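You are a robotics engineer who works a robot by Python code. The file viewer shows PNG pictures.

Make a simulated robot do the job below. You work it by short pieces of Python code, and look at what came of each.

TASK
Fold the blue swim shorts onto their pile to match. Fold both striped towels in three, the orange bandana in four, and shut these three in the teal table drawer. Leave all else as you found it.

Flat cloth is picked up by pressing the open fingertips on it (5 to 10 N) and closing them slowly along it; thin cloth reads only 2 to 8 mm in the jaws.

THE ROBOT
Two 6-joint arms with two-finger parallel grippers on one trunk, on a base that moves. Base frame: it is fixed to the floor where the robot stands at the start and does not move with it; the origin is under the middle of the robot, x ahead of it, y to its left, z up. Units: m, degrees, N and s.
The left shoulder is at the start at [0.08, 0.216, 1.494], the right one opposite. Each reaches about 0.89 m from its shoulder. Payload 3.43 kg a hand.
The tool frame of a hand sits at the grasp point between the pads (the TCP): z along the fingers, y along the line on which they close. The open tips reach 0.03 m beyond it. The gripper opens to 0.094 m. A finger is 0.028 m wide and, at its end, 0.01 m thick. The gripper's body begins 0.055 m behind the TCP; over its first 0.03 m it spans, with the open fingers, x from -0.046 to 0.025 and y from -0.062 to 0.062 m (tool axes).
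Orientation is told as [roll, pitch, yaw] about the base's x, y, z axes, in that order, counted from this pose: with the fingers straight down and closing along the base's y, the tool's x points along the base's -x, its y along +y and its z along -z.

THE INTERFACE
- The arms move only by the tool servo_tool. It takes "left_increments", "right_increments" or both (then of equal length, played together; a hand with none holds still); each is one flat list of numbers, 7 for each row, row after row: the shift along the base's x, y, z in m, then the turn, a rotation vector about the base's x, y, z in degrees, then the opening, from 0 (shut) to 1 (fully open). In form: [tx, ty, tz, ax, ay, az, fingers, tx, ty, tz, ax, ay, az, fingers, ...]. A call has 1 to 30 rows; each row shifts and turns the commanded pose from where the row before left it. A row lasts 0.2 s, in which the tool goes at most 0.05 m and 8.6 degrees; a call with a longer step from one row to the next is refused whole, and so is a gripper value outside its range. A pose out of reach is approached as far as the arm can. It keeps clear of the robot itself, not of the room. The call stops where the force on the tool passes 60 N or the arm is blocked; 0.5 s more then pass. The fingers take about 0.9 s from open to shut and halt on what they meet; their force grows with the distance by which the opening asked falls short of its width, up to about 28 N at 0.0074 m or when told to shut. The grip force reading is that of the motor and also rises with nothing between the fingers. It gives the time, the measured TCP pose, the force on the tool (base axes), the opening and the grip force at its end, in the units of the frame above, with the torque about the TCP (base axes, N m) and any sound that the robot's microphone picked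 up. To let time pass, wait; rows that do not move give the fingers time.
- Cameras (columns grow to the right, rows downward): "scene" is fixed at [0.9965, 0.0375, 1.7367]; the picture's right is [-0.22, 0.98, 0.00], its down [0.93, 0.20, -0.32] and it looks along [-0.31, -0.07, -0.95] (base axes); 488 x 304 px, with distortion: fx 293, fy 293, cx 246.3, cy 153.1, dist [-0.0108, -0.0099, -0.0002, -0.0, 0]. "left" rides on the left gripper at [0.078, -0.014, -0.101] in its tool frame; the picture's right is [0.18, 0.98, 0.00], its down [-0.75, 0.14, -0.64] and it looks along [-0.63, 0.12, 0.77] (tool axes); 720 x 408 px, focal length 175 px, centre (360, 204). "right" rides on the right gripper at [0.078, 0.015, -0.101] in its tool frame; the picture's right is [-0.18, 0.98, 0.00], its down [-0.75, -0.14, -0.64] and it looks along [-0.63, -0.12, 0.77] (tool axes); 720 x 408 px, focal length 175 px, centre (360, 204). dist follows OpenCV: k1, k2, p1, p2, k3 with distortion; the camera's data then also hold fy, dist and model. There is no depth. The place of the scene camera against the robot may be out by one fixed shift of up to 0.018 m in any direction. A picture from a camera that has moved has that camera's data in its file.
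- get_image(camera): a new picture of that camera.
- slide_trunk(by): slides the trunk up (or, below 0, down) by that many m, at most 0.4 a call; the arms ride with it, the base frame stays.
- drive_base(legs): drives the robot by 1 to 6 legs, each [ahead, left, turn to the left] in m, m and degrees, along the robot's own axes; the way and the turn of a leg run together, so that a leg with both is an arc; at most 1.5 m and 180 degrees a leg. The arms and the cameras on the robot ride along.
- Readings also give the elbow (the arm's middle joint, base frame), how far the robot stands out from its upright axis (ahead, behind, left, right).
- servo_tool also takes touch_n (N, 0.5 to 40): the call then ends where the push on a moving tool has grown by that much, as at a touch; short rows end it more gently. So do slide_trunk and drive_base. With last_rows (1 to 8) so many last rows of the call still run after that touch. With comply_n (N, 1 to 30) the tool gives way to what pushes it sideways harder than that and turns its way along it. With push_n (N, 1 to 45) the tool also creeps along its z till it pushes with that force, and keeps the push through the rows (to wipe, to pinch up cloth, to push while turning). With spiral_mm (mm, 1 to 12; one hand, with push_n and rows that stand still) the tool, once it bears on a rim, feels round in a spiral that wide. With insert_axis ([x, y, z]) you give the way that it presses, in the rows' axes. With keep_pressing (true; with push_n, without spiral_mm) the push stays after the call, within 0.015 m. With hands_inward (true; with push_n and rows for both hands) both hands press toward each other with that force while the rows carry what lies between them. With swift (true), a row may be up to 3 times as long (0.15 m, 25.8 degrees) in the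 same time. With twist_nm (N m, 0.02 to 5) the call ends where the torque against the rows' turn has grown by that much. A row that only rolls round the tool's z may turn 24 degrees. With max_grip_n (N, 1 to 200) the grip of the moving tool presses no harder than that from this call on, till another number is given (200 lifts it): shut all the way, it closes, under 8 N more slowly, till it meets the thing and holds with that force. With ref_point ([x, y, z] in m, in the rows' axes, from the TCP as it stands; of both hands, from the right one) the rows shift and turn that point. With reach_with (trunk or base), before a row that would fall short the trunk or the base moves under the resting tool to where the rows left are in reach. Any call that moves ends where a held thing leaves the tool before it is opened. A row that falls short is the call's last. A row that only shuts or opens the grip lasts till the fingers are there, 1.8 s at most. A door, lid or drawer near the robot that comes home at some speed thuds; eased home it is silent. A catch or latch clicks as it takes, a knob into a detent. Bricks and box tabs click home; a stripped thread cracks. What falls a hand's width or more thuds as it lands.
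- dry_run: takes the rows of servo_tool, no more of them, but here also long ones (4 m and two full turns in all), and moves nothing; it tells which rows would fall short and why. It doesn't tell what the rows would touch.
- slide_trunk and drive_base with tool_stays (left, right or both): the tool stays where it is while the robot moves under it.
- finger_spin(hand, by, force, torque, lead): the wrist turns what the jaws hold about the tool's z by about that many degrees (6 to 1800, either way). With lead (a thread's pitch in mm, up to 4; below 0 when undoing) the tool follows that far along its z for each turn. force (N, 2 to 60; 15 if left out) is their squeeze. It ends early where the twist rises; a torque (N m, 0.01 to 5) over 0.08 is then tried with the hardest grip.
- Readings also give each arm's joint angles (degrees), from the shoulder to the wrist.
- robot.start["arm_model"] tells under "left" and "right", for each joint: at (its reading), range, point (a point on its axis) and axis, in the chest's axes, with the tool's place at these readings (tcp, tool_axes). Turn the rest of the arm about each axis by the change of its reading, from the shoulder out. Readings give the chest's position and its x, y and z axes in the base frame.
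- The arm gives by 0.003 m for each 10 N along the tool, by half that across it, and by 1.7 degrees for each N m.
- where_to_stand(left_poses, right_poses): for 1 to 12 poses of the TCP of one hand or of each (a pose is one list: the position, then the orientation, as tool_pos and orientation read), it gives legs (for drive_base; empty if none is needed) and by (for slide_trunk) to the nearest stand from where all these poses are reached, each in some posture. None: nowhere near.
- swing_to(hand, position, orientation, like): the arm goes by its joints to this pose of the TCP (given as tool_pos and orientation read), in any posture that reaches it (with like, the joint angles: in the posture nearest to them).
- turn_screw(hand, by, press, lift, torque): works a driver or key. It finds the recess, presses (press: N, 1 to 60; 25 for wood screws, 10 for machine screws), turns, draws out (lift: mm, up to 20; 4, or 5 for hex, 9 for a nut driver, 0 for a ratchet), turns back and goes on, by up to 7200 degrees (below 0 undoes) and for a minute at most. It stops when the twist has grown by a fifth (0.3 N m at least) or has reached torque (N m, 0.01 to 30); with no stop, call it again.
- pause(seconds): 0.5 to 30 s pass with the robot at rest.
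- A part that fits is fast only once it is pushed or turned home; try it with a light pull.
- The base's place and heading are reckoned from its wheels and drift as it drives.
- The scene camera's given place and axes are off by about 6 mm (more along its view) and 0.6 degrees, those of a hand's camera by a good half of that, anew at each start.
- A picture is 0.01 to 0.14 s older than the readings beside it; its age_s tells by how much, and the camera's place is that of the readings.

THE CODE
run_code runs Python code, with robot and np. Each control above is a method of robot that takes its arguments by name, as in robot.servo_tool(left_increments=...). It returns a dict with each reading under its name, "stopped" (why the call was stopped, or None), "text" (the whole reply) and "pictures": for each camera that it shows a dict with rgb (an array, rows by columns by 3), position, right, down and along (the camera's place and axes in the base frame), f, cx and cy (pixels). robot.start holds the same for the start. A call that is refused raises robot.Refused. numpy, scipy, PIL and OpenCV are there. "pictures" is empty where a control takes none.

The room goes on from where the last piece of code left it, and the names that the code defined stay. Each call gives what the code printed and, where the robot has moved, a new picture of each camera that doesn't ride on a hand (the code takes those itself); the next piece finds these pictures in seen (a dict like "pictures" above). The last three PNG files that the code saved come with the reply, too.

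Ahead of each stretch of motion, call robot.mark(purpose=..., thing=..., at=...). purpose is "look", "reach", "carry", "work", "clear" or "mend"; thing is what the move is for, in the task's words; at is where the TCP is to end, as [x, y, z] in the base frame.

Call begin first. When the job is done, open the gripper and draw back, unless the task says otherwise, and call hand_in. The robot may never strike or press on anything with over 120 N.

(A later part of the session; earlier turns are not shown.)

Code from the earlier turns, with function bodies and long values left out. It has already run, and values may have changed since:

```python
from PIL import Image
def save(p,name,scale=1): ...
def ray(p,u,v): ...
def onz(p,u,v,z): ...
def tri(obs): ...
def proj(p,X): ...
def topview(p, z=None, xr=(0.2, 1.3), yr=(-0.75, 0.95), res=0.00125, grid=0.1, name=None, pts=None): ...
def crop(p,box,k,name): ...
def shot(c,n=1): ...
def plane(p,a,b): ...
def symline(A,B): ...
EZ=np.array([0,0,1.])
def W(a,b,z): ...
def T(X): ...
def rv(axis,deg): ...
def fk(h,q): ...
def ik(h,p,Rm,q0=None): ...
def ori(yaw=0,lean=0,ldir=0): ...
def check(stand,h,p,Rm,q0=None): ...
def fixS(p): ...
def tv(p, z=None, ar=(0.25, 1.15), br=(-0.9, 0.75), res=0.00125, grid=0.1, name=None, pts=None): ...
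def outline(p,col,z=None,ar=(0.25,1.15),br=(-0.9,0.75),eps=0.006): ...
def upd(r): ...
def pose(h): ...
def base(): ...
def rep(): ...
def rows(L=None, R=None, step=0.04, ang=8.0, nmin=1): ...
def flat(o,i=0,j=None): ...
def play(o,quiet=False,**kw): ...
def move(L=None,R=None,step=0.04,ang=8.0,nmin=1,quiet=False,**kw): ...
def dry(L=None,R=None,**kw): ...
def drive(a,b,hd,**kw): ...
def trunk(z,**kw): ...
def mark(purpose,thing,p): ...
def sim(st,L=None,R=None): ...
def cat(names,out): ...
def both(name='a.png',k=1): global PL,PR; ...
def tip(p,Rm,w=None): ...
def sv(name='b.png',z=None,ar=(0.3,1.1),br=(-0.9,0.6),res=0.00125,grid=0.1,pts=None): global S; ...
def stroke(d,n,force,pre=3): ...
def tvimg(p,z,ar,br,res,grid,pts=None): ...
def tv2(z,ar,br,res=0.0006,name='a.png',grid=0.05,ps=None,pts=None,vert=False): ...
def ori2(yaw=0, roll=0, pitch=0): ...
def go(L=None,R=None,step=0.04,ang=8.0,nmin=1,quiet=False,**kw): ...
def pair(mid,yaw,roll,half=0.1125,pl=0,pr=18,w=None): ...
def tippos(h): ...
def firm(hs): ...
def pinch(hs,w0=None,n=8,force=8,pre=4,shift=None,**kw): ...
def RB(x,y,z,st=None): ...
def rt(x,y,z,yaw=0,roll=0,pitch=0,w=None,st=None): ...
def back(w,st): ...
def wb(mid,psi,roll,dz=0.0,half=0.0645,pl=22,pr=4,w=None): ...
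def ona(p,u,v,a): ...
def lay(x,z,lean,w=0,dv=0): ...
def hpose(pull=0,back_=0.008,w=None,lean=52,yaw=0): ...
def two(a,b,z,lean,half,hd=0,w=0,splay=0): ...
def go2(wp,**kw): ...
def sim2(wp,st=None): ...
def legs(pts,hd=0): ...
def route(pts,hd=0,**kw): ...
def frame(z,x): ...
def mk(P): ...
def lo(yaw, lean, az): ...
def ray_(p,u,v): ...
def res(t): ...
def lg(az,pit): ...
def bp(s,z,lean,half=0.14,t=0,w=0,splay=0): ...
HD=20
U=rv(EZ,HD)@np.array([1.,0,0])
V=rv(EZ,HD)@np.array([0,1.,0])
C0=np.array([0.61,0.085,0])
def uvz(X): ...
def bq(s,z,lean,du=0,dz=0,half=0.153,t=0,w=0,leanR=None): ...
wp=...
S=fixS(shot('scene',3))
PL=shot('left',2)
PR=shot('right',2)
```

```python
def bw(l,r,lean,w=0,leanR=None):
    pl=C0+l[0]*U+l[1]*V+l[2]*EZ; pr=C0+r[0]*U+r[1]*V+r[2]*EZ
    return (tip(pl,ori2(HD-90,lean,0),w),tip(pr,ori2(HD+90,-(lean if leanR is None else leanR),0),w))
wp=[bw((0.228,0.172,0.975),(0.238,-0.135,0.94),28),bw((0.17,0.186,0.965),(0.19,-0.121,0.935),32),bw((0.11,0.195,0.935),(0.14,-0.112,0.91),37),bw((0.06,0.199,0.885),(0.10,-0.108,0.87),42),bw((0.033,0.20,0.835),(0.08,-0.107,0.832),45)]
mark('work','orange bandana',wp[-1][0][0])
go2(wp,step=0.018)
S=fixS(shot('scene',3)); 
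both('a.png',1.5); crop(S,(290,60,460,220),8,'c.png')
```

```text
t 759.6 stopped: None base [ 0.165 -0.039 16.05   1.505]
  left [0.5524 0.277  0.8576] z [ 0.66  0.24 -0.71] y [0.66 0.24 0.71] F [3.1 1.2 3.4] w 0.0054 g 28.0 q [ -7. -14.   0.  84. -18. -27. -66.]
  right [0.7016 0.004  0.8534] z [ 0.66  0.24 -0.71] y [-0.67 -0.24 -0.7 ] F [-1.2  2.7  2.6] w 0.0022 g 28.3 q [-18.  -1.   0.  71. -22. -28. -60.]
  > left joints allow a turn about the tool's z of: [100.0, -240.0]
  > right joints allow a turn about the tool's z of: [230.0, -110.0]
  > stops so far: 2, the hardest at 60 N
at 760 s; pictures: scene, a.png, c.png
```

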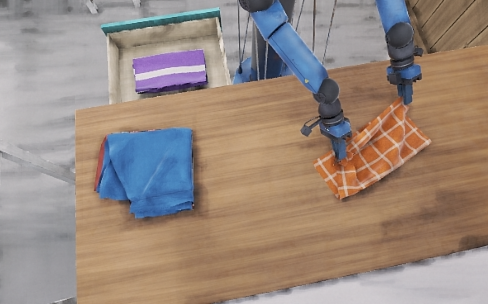

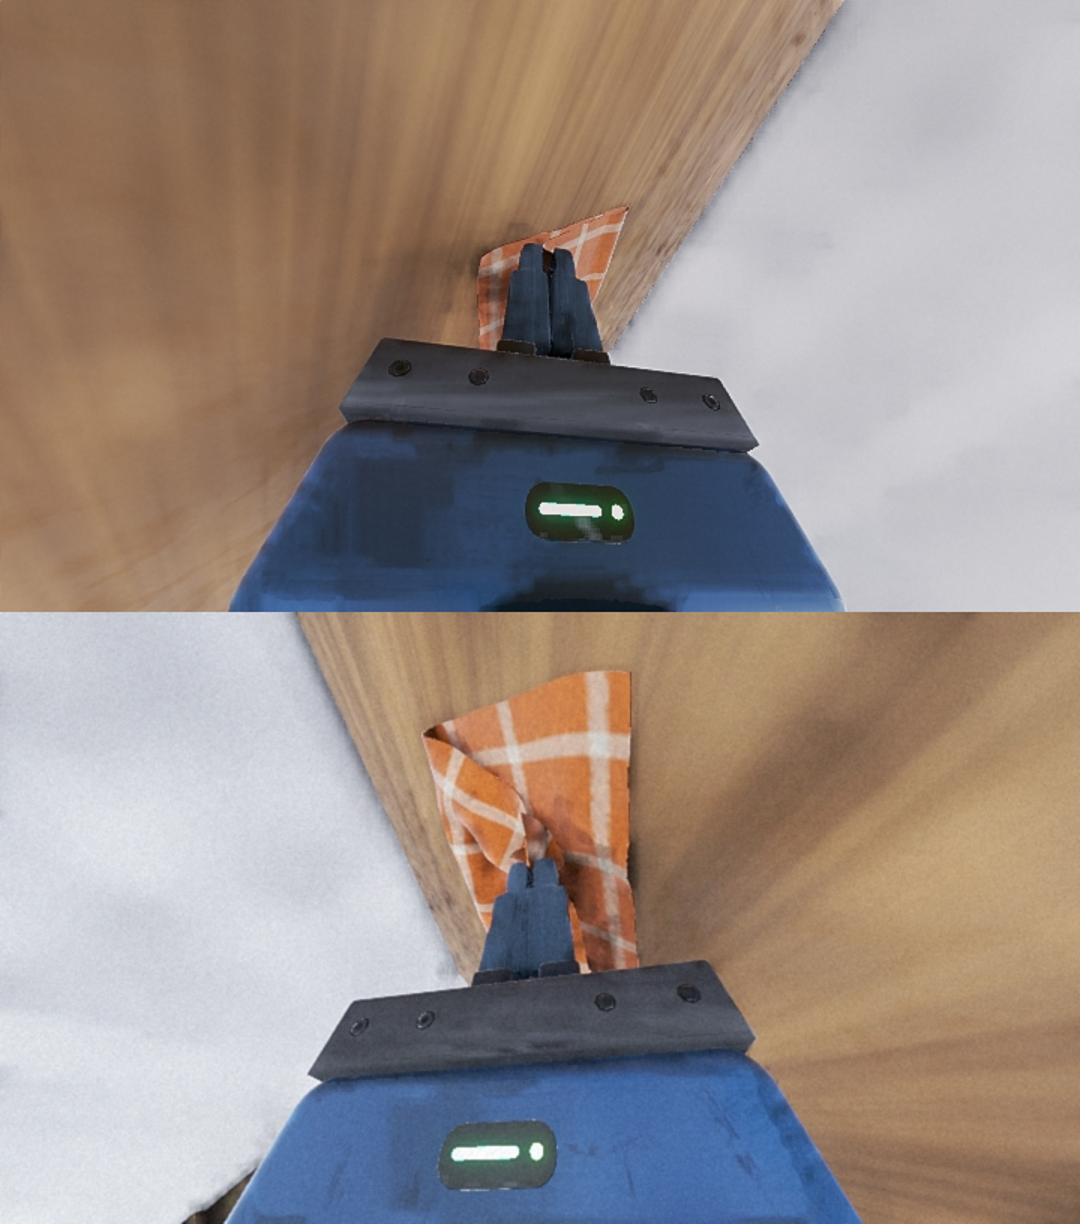

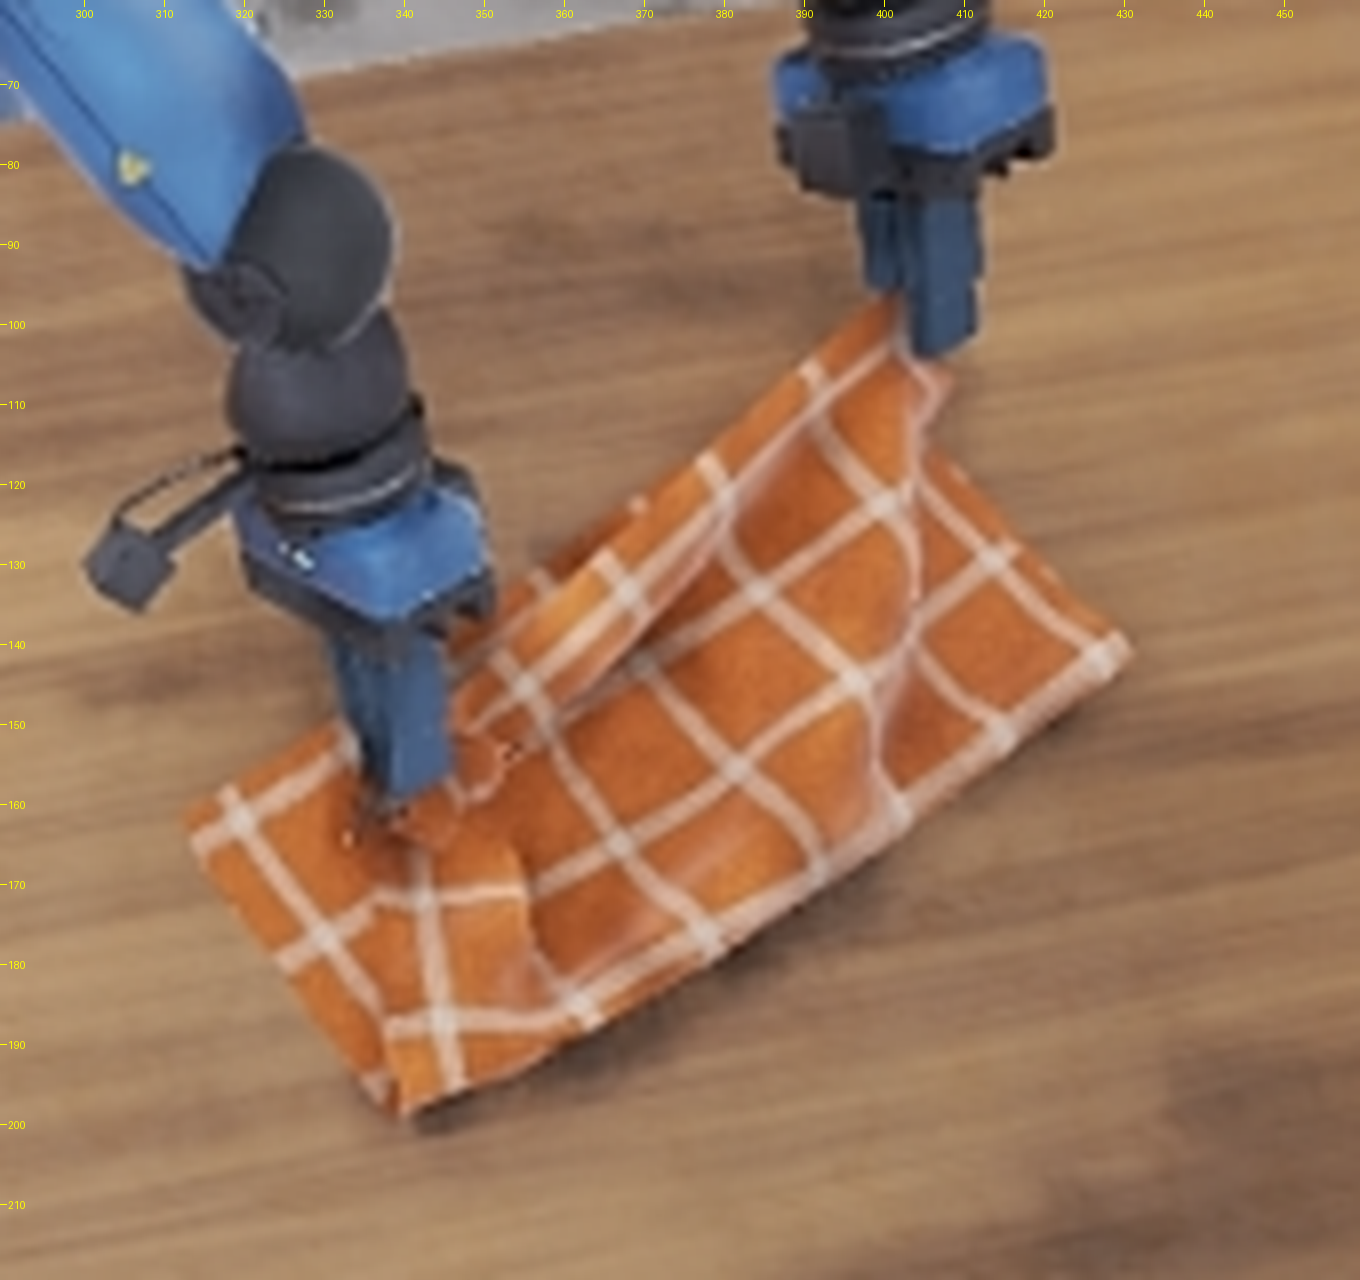

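```python
def rq(u_,v_,z_,lean,w,yaw=90): return tip(C0+u_*U+v_*V+z_*EZ,lo(HD+yaw,lean,HD),w)
def lq(u_,v_,z_,lean,w,yaw=-90): return tip(C0+u_*U+v_*V+z_*EZ,lo(HD+yaw,lean,HD),w)
R=[rq(0.085,-0.11,0.836,42,0.02),rq(0.085,-0.115,0.85,36,0.04),rq(0.06,-0.15,0.91,25,0.04)]
mark('clear','orange bandana',R[-1][0])
go(R=R,step=0.02,nmin=3)
robot.pause(seconds=0.7)
S=fixS(shot('scene',3)); PR=shot('right',3)
crop(PR,(230,40,520,270),5,'a.png'); crop(S,(290,60,460,220),8,'c.png')
```

```text
t 762.9 stopped: None base [ 0.165 -0.039 16.05   1.505]
  left [0.5516 0.277  0.8569] z [ 0.66  0.24 -0.71] y [0.67 0.24 0.7 ] F [1.3 4.  3.8] w 0.0054 g 27.6 q [ -7. -14.   0.  84. -18. -27. -66.]
  right [ 0.7072 -0.0402  0.9357] z [ 0.4   0.15 -0.9 ] y [-0.85 -0.31 -0.43] F [ 0.1 -0.4  1.2] w 0.04 g 0.0 q [-10.  -0.   0.  93.  -2. -68. -84.]
  > right joints allow a turn about the tool's z of: [250.0, -80.0]
  > stops so far: 2, the hardest at 60 N
at 764 s; pictures: scene, a.png, c.png
```

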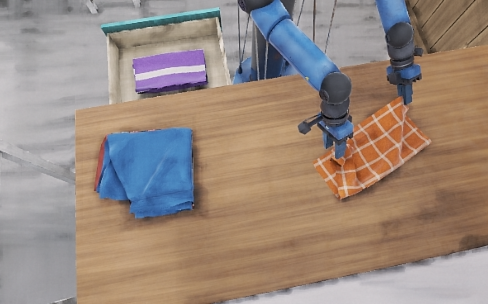

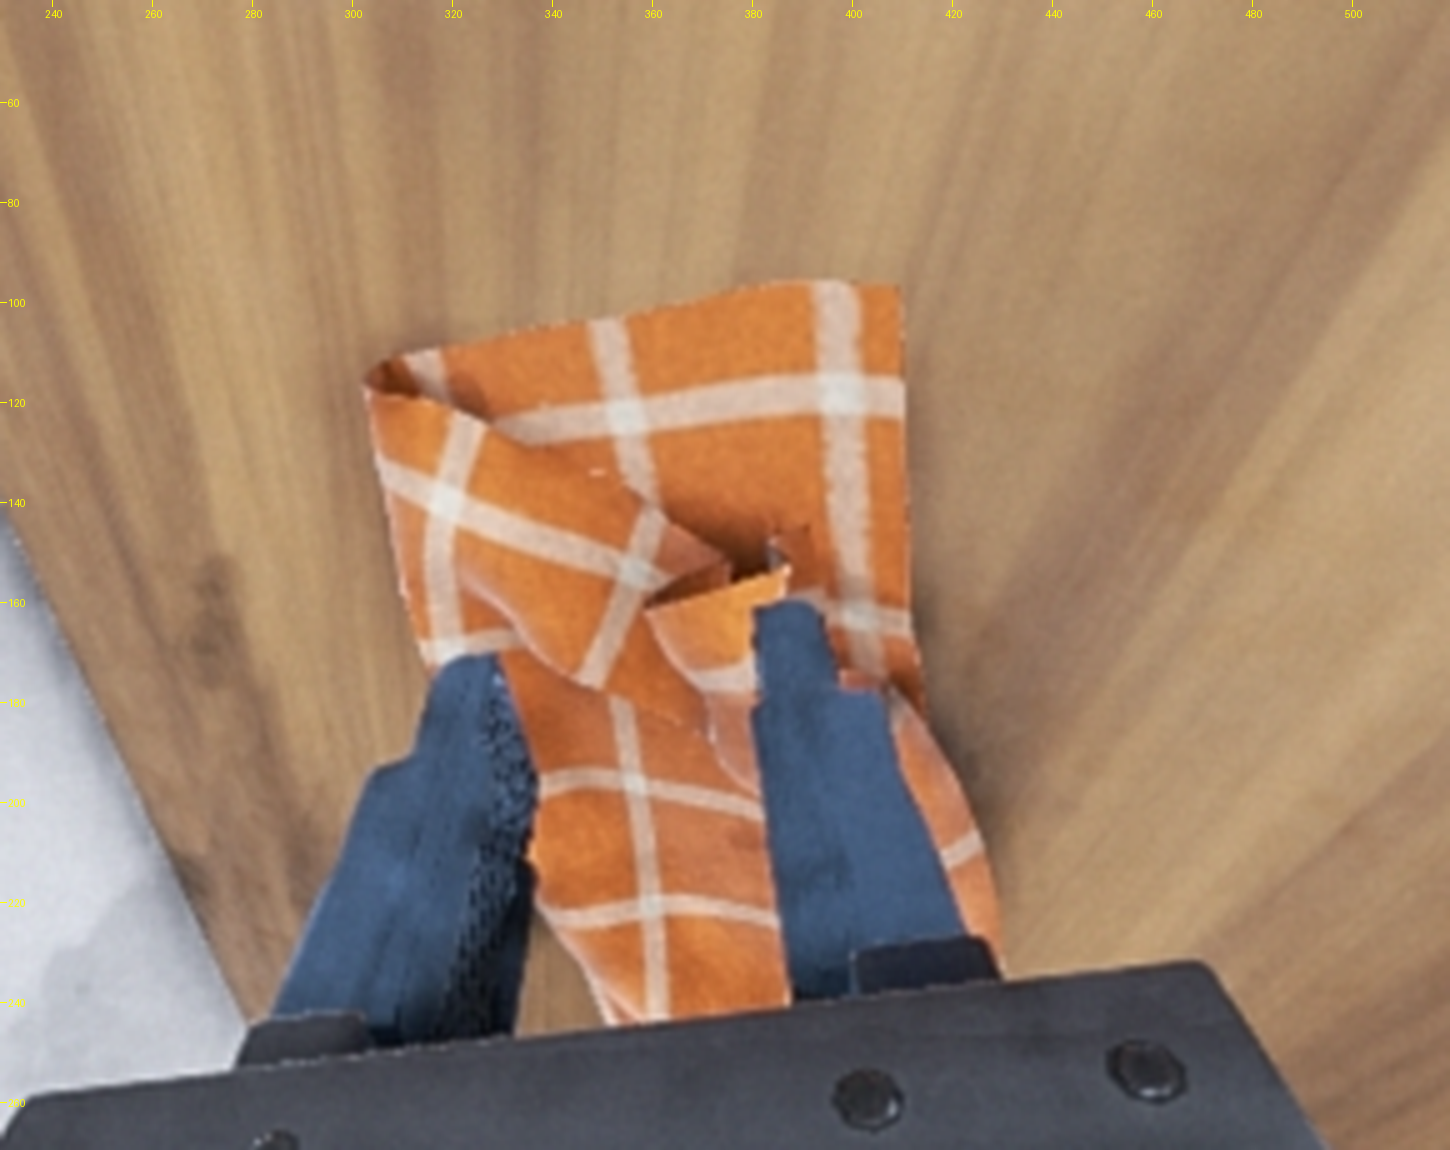

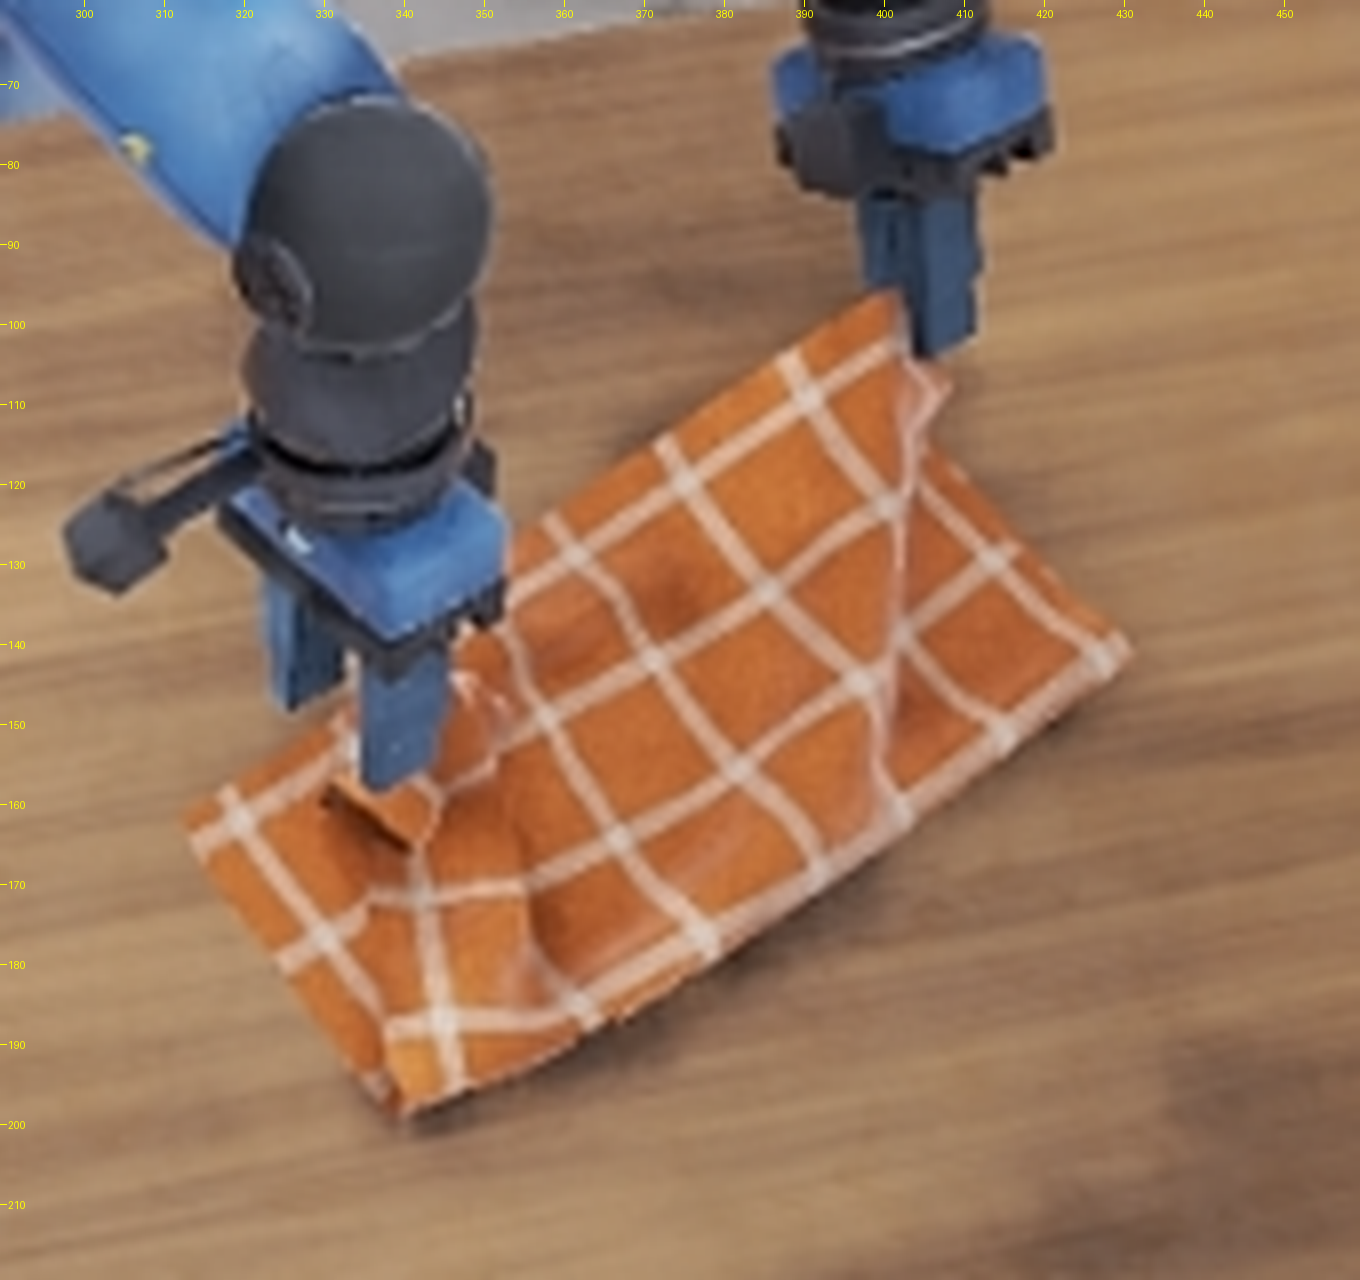

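```python
PR=shot('right',8); S=fixS(shot('scene',8))
crop(PR,(340,125,440,215),14,'a.png'); crop(S,(318,130,368,185),22,'c.png')
PRb=PR
for o in ([(PR,360,161),(S,341,165.5)],[(PR,388,153),(S,331,158)],[(PR,375,152),(S,335,164)],[(PR,391,145),(S,330,161)],[(PR,357,155),(S,342,172)]):
    X,e=tri(o); print(uvz(T(X)),e)
```

```text
[ 0.103 -0.123  0.833] [0.0019, 0.0019]
[ 0.065 -0.132  0.826] [0.0013, 0.0013]
[ 0.088 -0.128  0.815] [0.0011, 0.0011]
[ 0.069 -0.131  0.802] [0.0016, 0.0016]
[ 0.121 -0.12   0.808] [0.0003, 0.0003]
at 764 s; pictures: a.png, c.png
```

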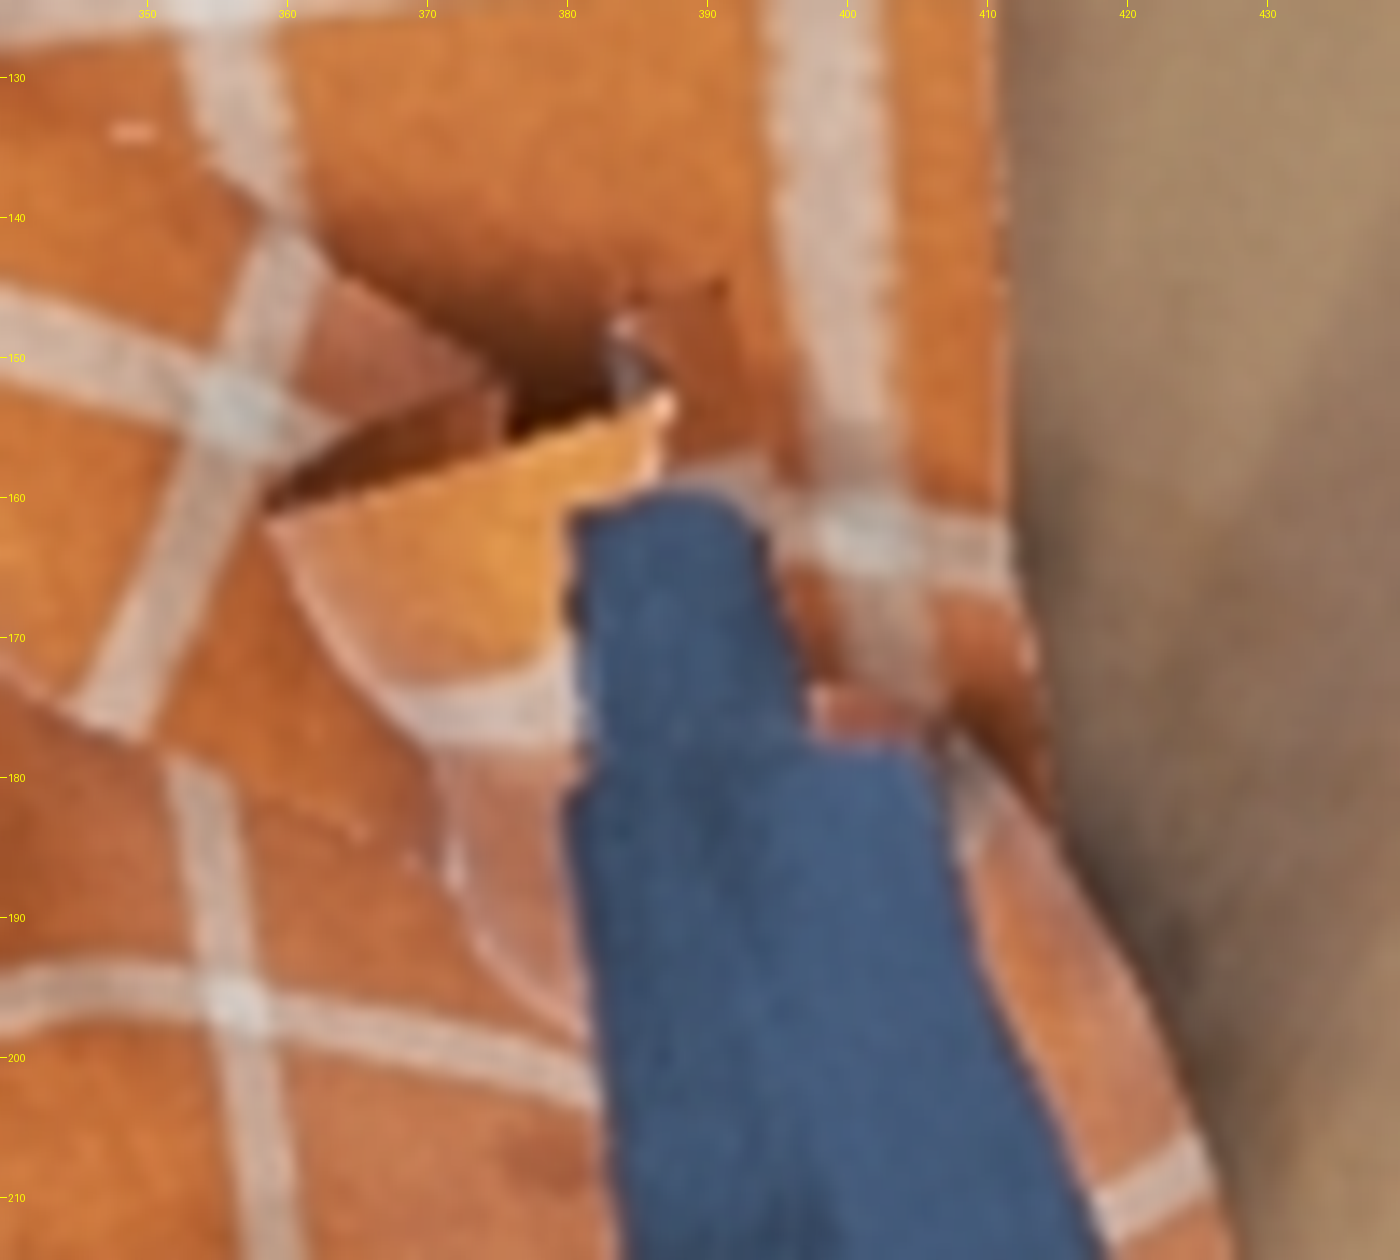

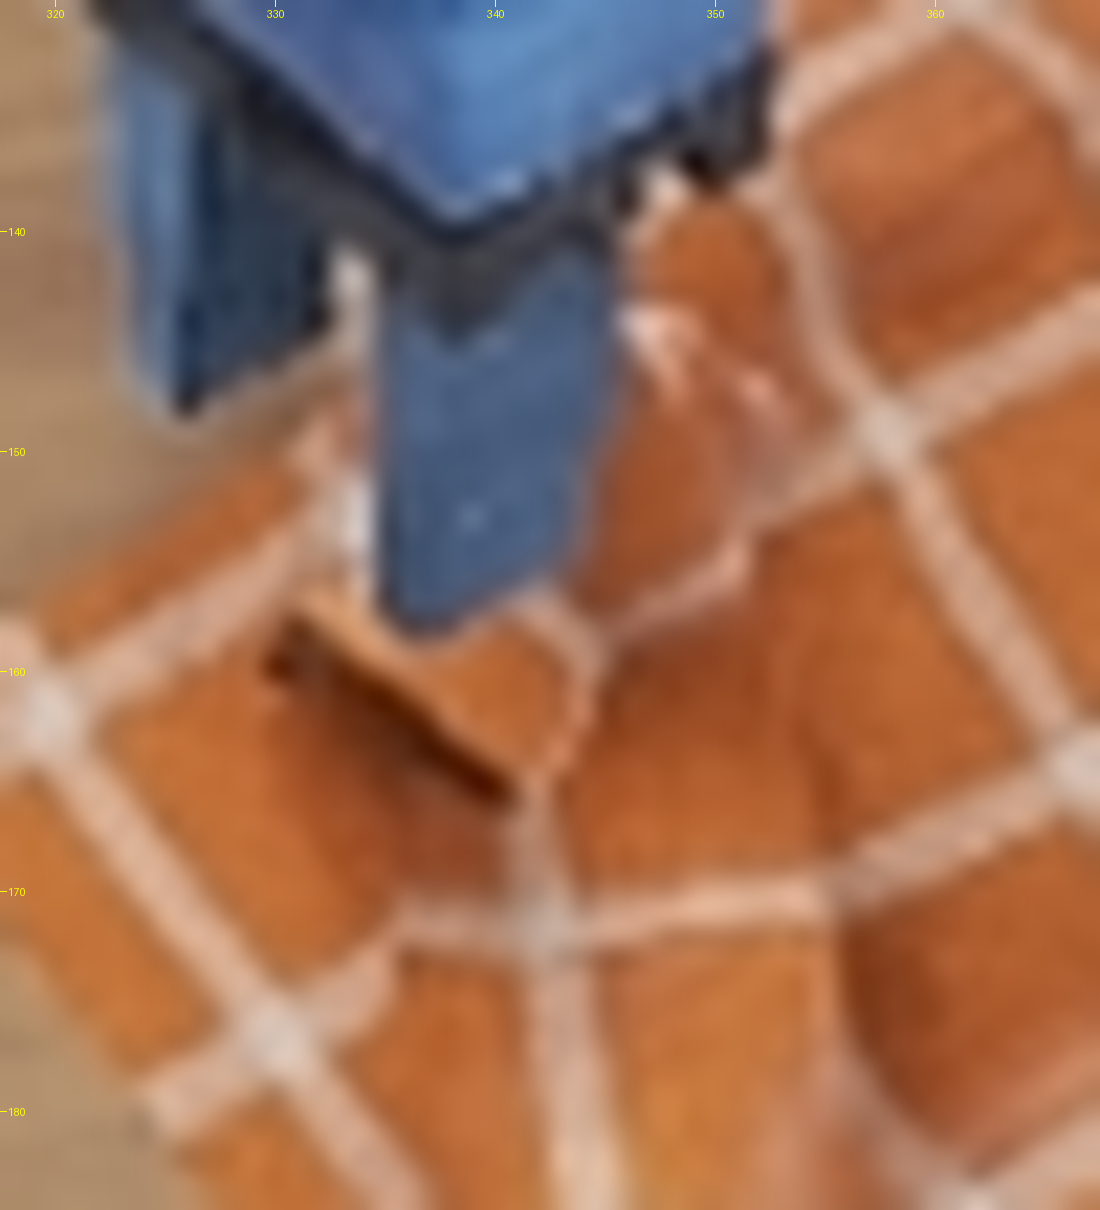

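```python
def rs_(u_,v_,z_,lean,w,dy=0,fw=0): return tip(C0+u_*U+v_*V+z_*EZ,rv(V,-fw)@lo(HD+90+dy,lean,HD+90+dy),w)
st=base()
for zc in (1.505,1.42,1.38):
    print(zc); sim((st[0],st[1],st[2],zc),[pose('left'),lq(0.03,0.2,0.815,45,0)],[rs_(0.068,-0.16,0.82,48,0.025),rs_(0.068,-0.118,0.816,50,0.025),rs_(0.24,-0.15,0.96,30,0),rs_(0.05,-0.18,0.82,45,0)])
```

```text
1.505
left [0.552 0.277 0.857] [ -7. -14.   0.  84. -18. -27. -66.] err 0.0 elbow [0.13 0.18 1.14]
left [0.55  0.276 0.836] [ -7. -12.   0.  78. -20. -23. -63.] err 0.0 elbow [0.14 0.18 1.14]
right [ 0.736 -0.063  0.84 ] [  13.   37.    0.   12.   47.  -69. -131.] err 0.0253 elbow [ 0.55 -0.21  1.24]
right [ 0.722 -0.024  0.835] [   9.   35.    0.   12.   51.  -67. -130.] err 0.0261 elbow [ 0.54 -0.19  1.23]
right [0.892 0.012 0.986] [   3.   56.    0.   12.   31.  -68. -107.] err 0.0313 elbow [ 0.61 -0.15  1.33]
right [ 0.726 -0.087  0.841] [  16.   36.    0.   12.   44.  -71. -132.] err 0.014 elbow [ 0.55 -0.22  1.24]
1.42
left [0.552 0.277 0.857] [ -7. -18.   0. 103. -12. -42. -73.] err 0.0 elbow [0.11 0.18 1.06]
left [0.55  0.276 0.836] [ -7. -18.   0.  99. -13. -38. -72.] err 0.0 elbow [0.11 0.18 1.06]
right [ 0.736 -0.063  0.84 ] [  14.   27.    0.   44.   45.  -90. -116.] err 0.0 elbow [ 0.5  -0.22  1.12]
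right [ 0.722 -0.024  0.835] [  10.   26.    0.   44.   48.  -87. -114.] err 0.0 elbow [ 0.49 -0.2   1.11]
right [0.892 0.012 0.986] [   3.   62.    0.   12.   30.  -79. -104.] err 0.005 elbow [ 0.63 -0.15  1.28]
right [ 0.726 -0.087  0.841] [  16.   47.    0.    2.   44.  -79. -133.] err 0.027 elbow [ 0.59 -0.23  1.2 ]
1.38
left [0.552 0.277 0.857] [ -7. -19.   0. 111. -11. -49. -75.] err 0.0 elbow [0.1  0.18 1.03]
left [0.55  0.276 0.836] [ -7. -19.   0. 108. -11. -45. -74.] err 0.0 elbow [0.1  0.18 1.03]
right [ 0.736 -0.063  0.84 ] [  14.   24.    0.   57.   45.  -97. -109.] err 0.0 elbow [ 0.48 -0.22  1.06]
right [ 0.722 -0.024  0.835] [  10.   22.    0.   58.   48.  -94. -107.] err 0.0 elbow [ 0.47 -0.21  1.06]
right [0.892 0.012 0.986] [  3.  58.   0.  29.  30. -91. -98.] err 0.0 elbow [ 0.62 -0.15  1.22]
right [ 0.726 -0.087  0.841] [  16.   21.    0.   64.   42. -100. -108.] err 0.0 elbow [ 0.46 -0.22  1.05]
at 764 s; pictures: none, as the robot has not moved
```

```python
R=[rs_(0.066,-0.165,0.865,35,0.03),rs_(0.068,-0.168,0.826,47,0.025)]
mark('reach','orange bandana',R[-1][0])
trunk(1.38,tool_stays='both')
go(R=R,step=0.025)
S=fixS(shot('scene',3)); PR=shot('right',5)
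crop(PR,(280,100,460,240),8,'a.png'); crop(S,(290,120,380,210),12,'c.png')
print(uvz(T(np.array(PR['position']))))
```

```text
t 766.0 stopped: None base [ 0.165 -0.039 16.05   1.381]
  left [0.5512 0.2769 0.8569] z [ 0.67  0.24 -0.7 ] y [0.66 0.24 0.71] F [2.1 3.7 2.4] w 0.0054 g 28.3 q [ -7. -20.   0. 112. -10. -48. -75.]
  right [ 0.707  -0.04    0.9364] z [ 0.4   0.15 -0.9 ] y [-0.85 -0.31 -0.43] F [0.4 0.5 0.1] w 0.04 g 0.0 q [-10.   2.   0. 113.  -2. -90. -85.]
  > stops so far: 2, the hardest at 60 N
t 768.6 stopped: None base [ 0.165 -0.039 16.05   1.381]
  left [0.5513 0.2768 0.8563] z [ 0.67  0.24 -0.7 ] y [0.66 0.24 0.71] F [1.7 3.7 2.4] w 0.0054 g 27.9 q [ -7. -20.   0. 112. -10. -48. -75.]
  right [ 0.7378 -0.0711  0.8454] z [-0.25  0.68 -0.68] y [-0.94 -0.35  0.  ] F [ 3.4 -2.5  1.6] w 0.0248 g 0.1 q [  15.   23.    0.   60.   44.  -99. -108.]
  > right joints allow a turn about the tool's z of: [280.0, -60.0]
  > stops so far: 2, the hardest at 60 N
[ 0.053 -0.317  0.857]
at 769 s; pictures: scene, a.png, c.png
```

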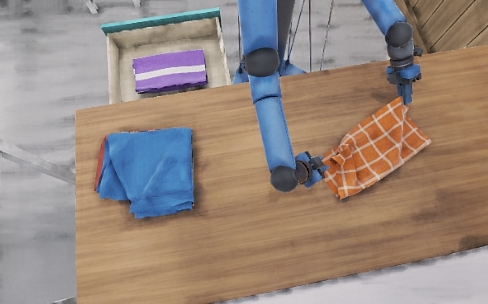

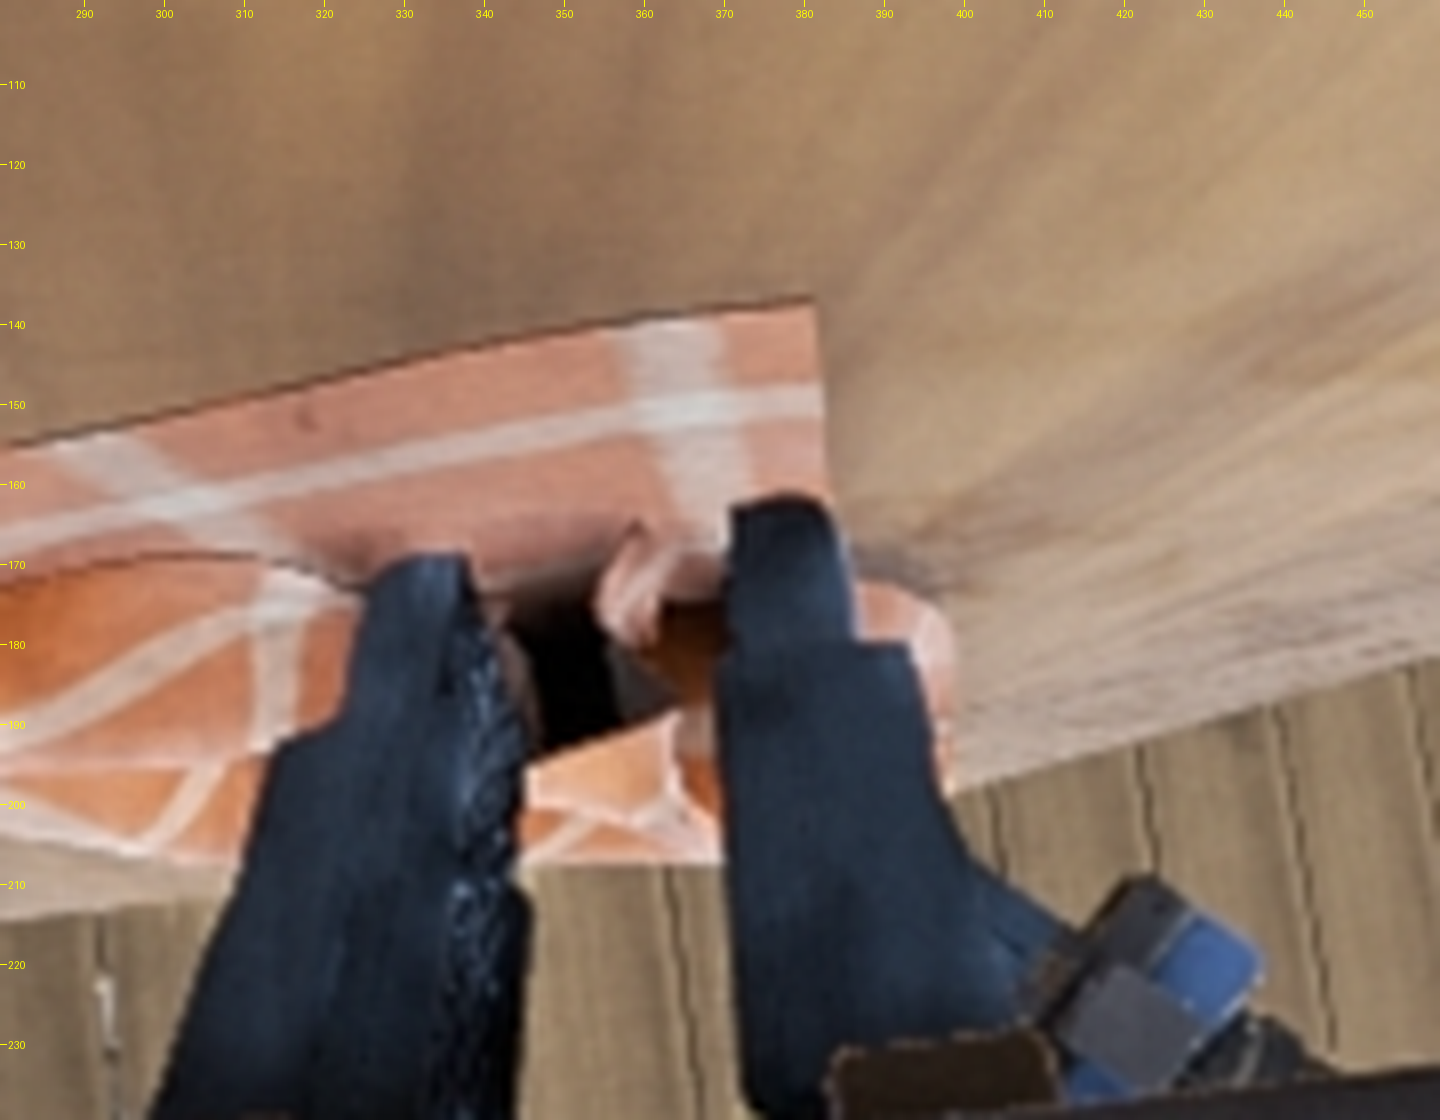

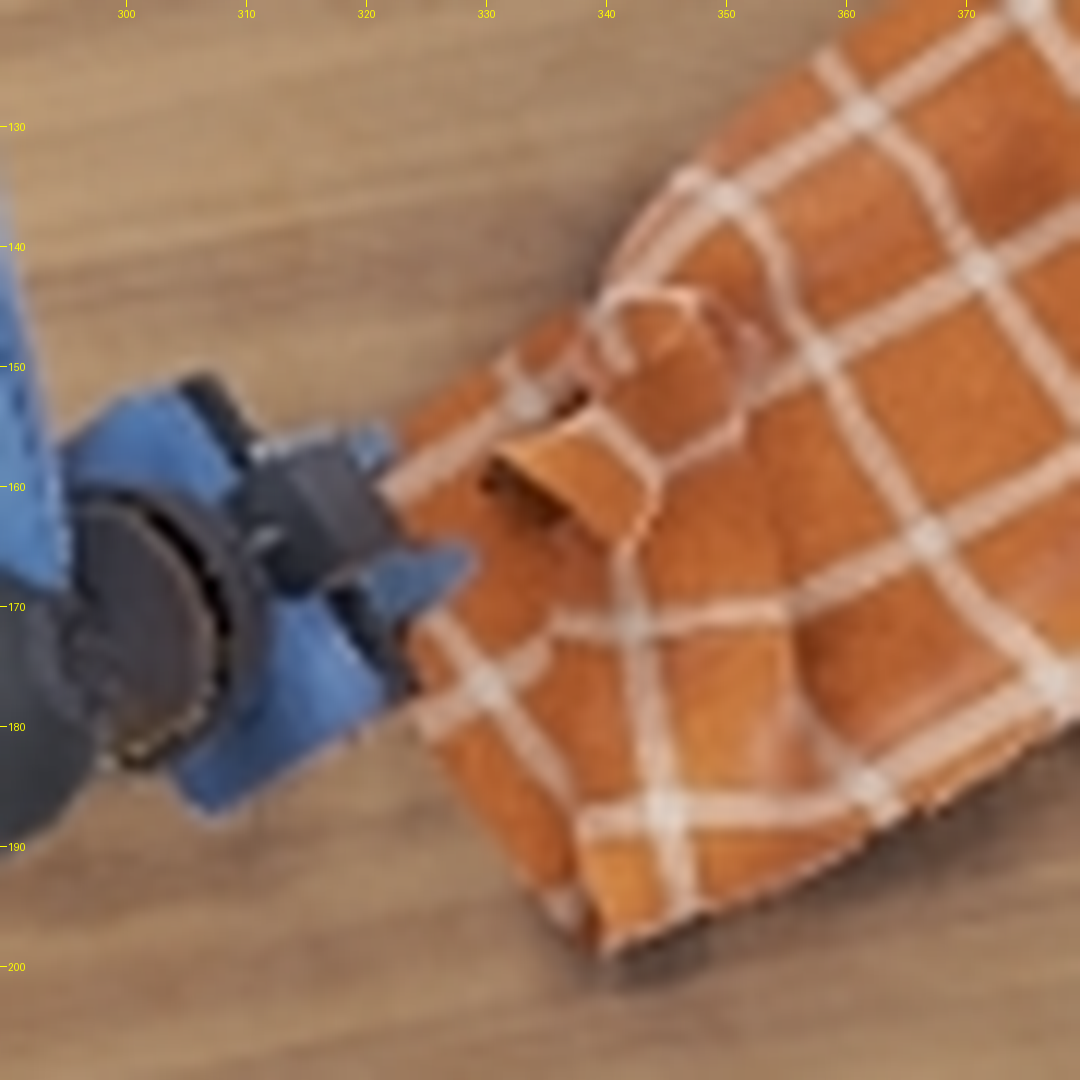

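```python
for nm,a_,b_ in (('tip',(391,145),(359,165)),('bend',(384,147),(354,176)),('apex',(387,153),(364,188)),('zig',(375,152),(341,175)),('B',(410,97),(381,137)),('ADstripe',(394,157),(365,168)),('roofstripe',(381,175),(363,201))):
    X,e=tri([(PRb,*a_),(PR,*b_)]); print(nm,uvz(T(X)),e)
print(uvz(tippos('right')))
im=Image.fromarray(PR['rgb']).crop((325,150,405,215)).rotate(180).resize((1280,1040),Image.BICUBIC)
a_=np.array(im).astype(float)/255; Image.fromarray((np.clip(a_*1.1,0,1)**0.6*255).astype(np.uint8)).save('a.png')
```

```text
tip [ 0.069 -0.134  0.803] [0.0006, 0.0006]
bend [ 0.075 -0.136  0.815] [0.0011, 0.0011]
apex [ 0.067 -0.135  0.829] [0.0011, 0.0011]
zig [ 0.091 -0.126  0.809] [0.0009, 0.0009]
B [ 0.045 -0.186  0.8  ] [0.0007, 0.0007]
ADstripe [ 0.065 -0.117  0.803] [0.0004, 0.0004]
roofstripe [ 0.073 -0.11   0.84 ] [0.0005, 0.0005]
[ 0.067 -0.169  0.825]
at 769 s; pictures: a.png
```

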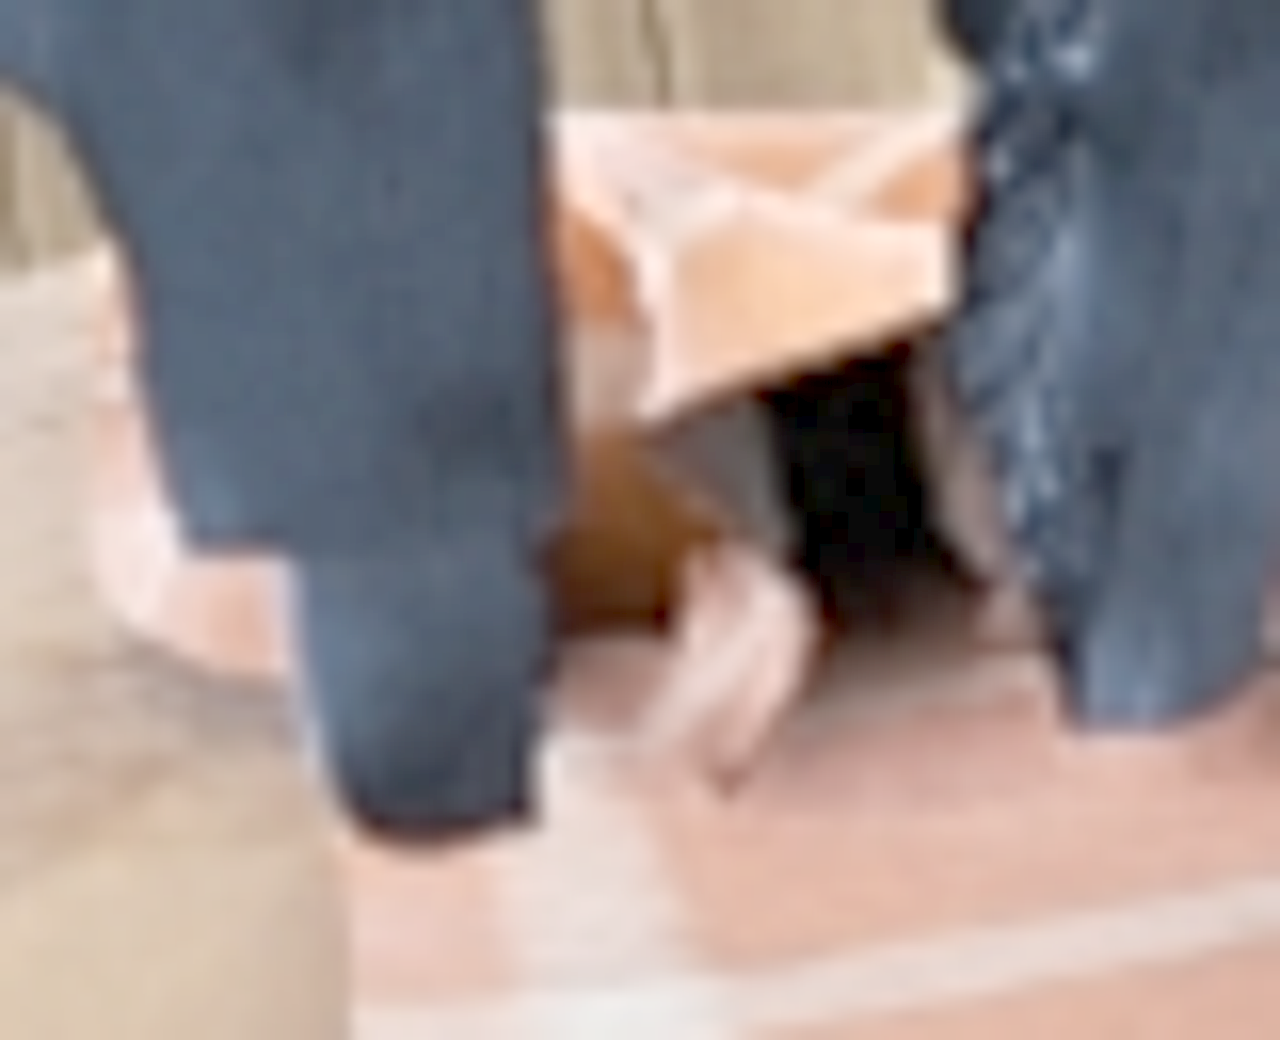

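```python
R=[rs_(0.0695,-0.15,0.8165,51,0.02),rs_(0.0695,-0.12,0.8165,51,0.02)]
mark('reach','orange bandana',R[-1][0])
go(R=R,step=0.008)
S=fixS(shot('scene',3)); PR=shot('right',5)
im=Image.fromarray(PR['rgb']).crop((305,130,425,235)).rotate(180).resize((1200,1050),Image.BICUBIC)
a_=np.array(im).astype(float)/255; Image.fromarray((np.clip(a_*1.1,0,1)**0.7*255).astype(np.uint8)).save('a.png')
crop(S,(305,125,375,195),14,'c.png')
```

```text
t 770.5 stopped: None base [ 0.165 -0.039 16.05   1.381]
  left [0.5511 0.277  0.8563] z [ 0.67  0.24 -0.7 ] y [0.66 0.24 0.71] F [1.4 3.4 2.4] w 0.0054 g 28.3 q [ -7. -20.   0. 112. -10. -48. -75.]
  right [ 0.7242 -0.0261  0.8354] z [-0.27  0.73 -0.63] y [-0.94 -0.34  0.01] F [ 2.6 -4.  -0.6] w 0.0202 g 0.1 q [  10.   22.    0.   57.   49.  -94. -107.]
  > right joints allow a turn about the tool's z of: [270.0, -60.0]
  > stops so far: 2, the hardest at 60 N
at 770 s; pictures: scene, a.png, c.png
```

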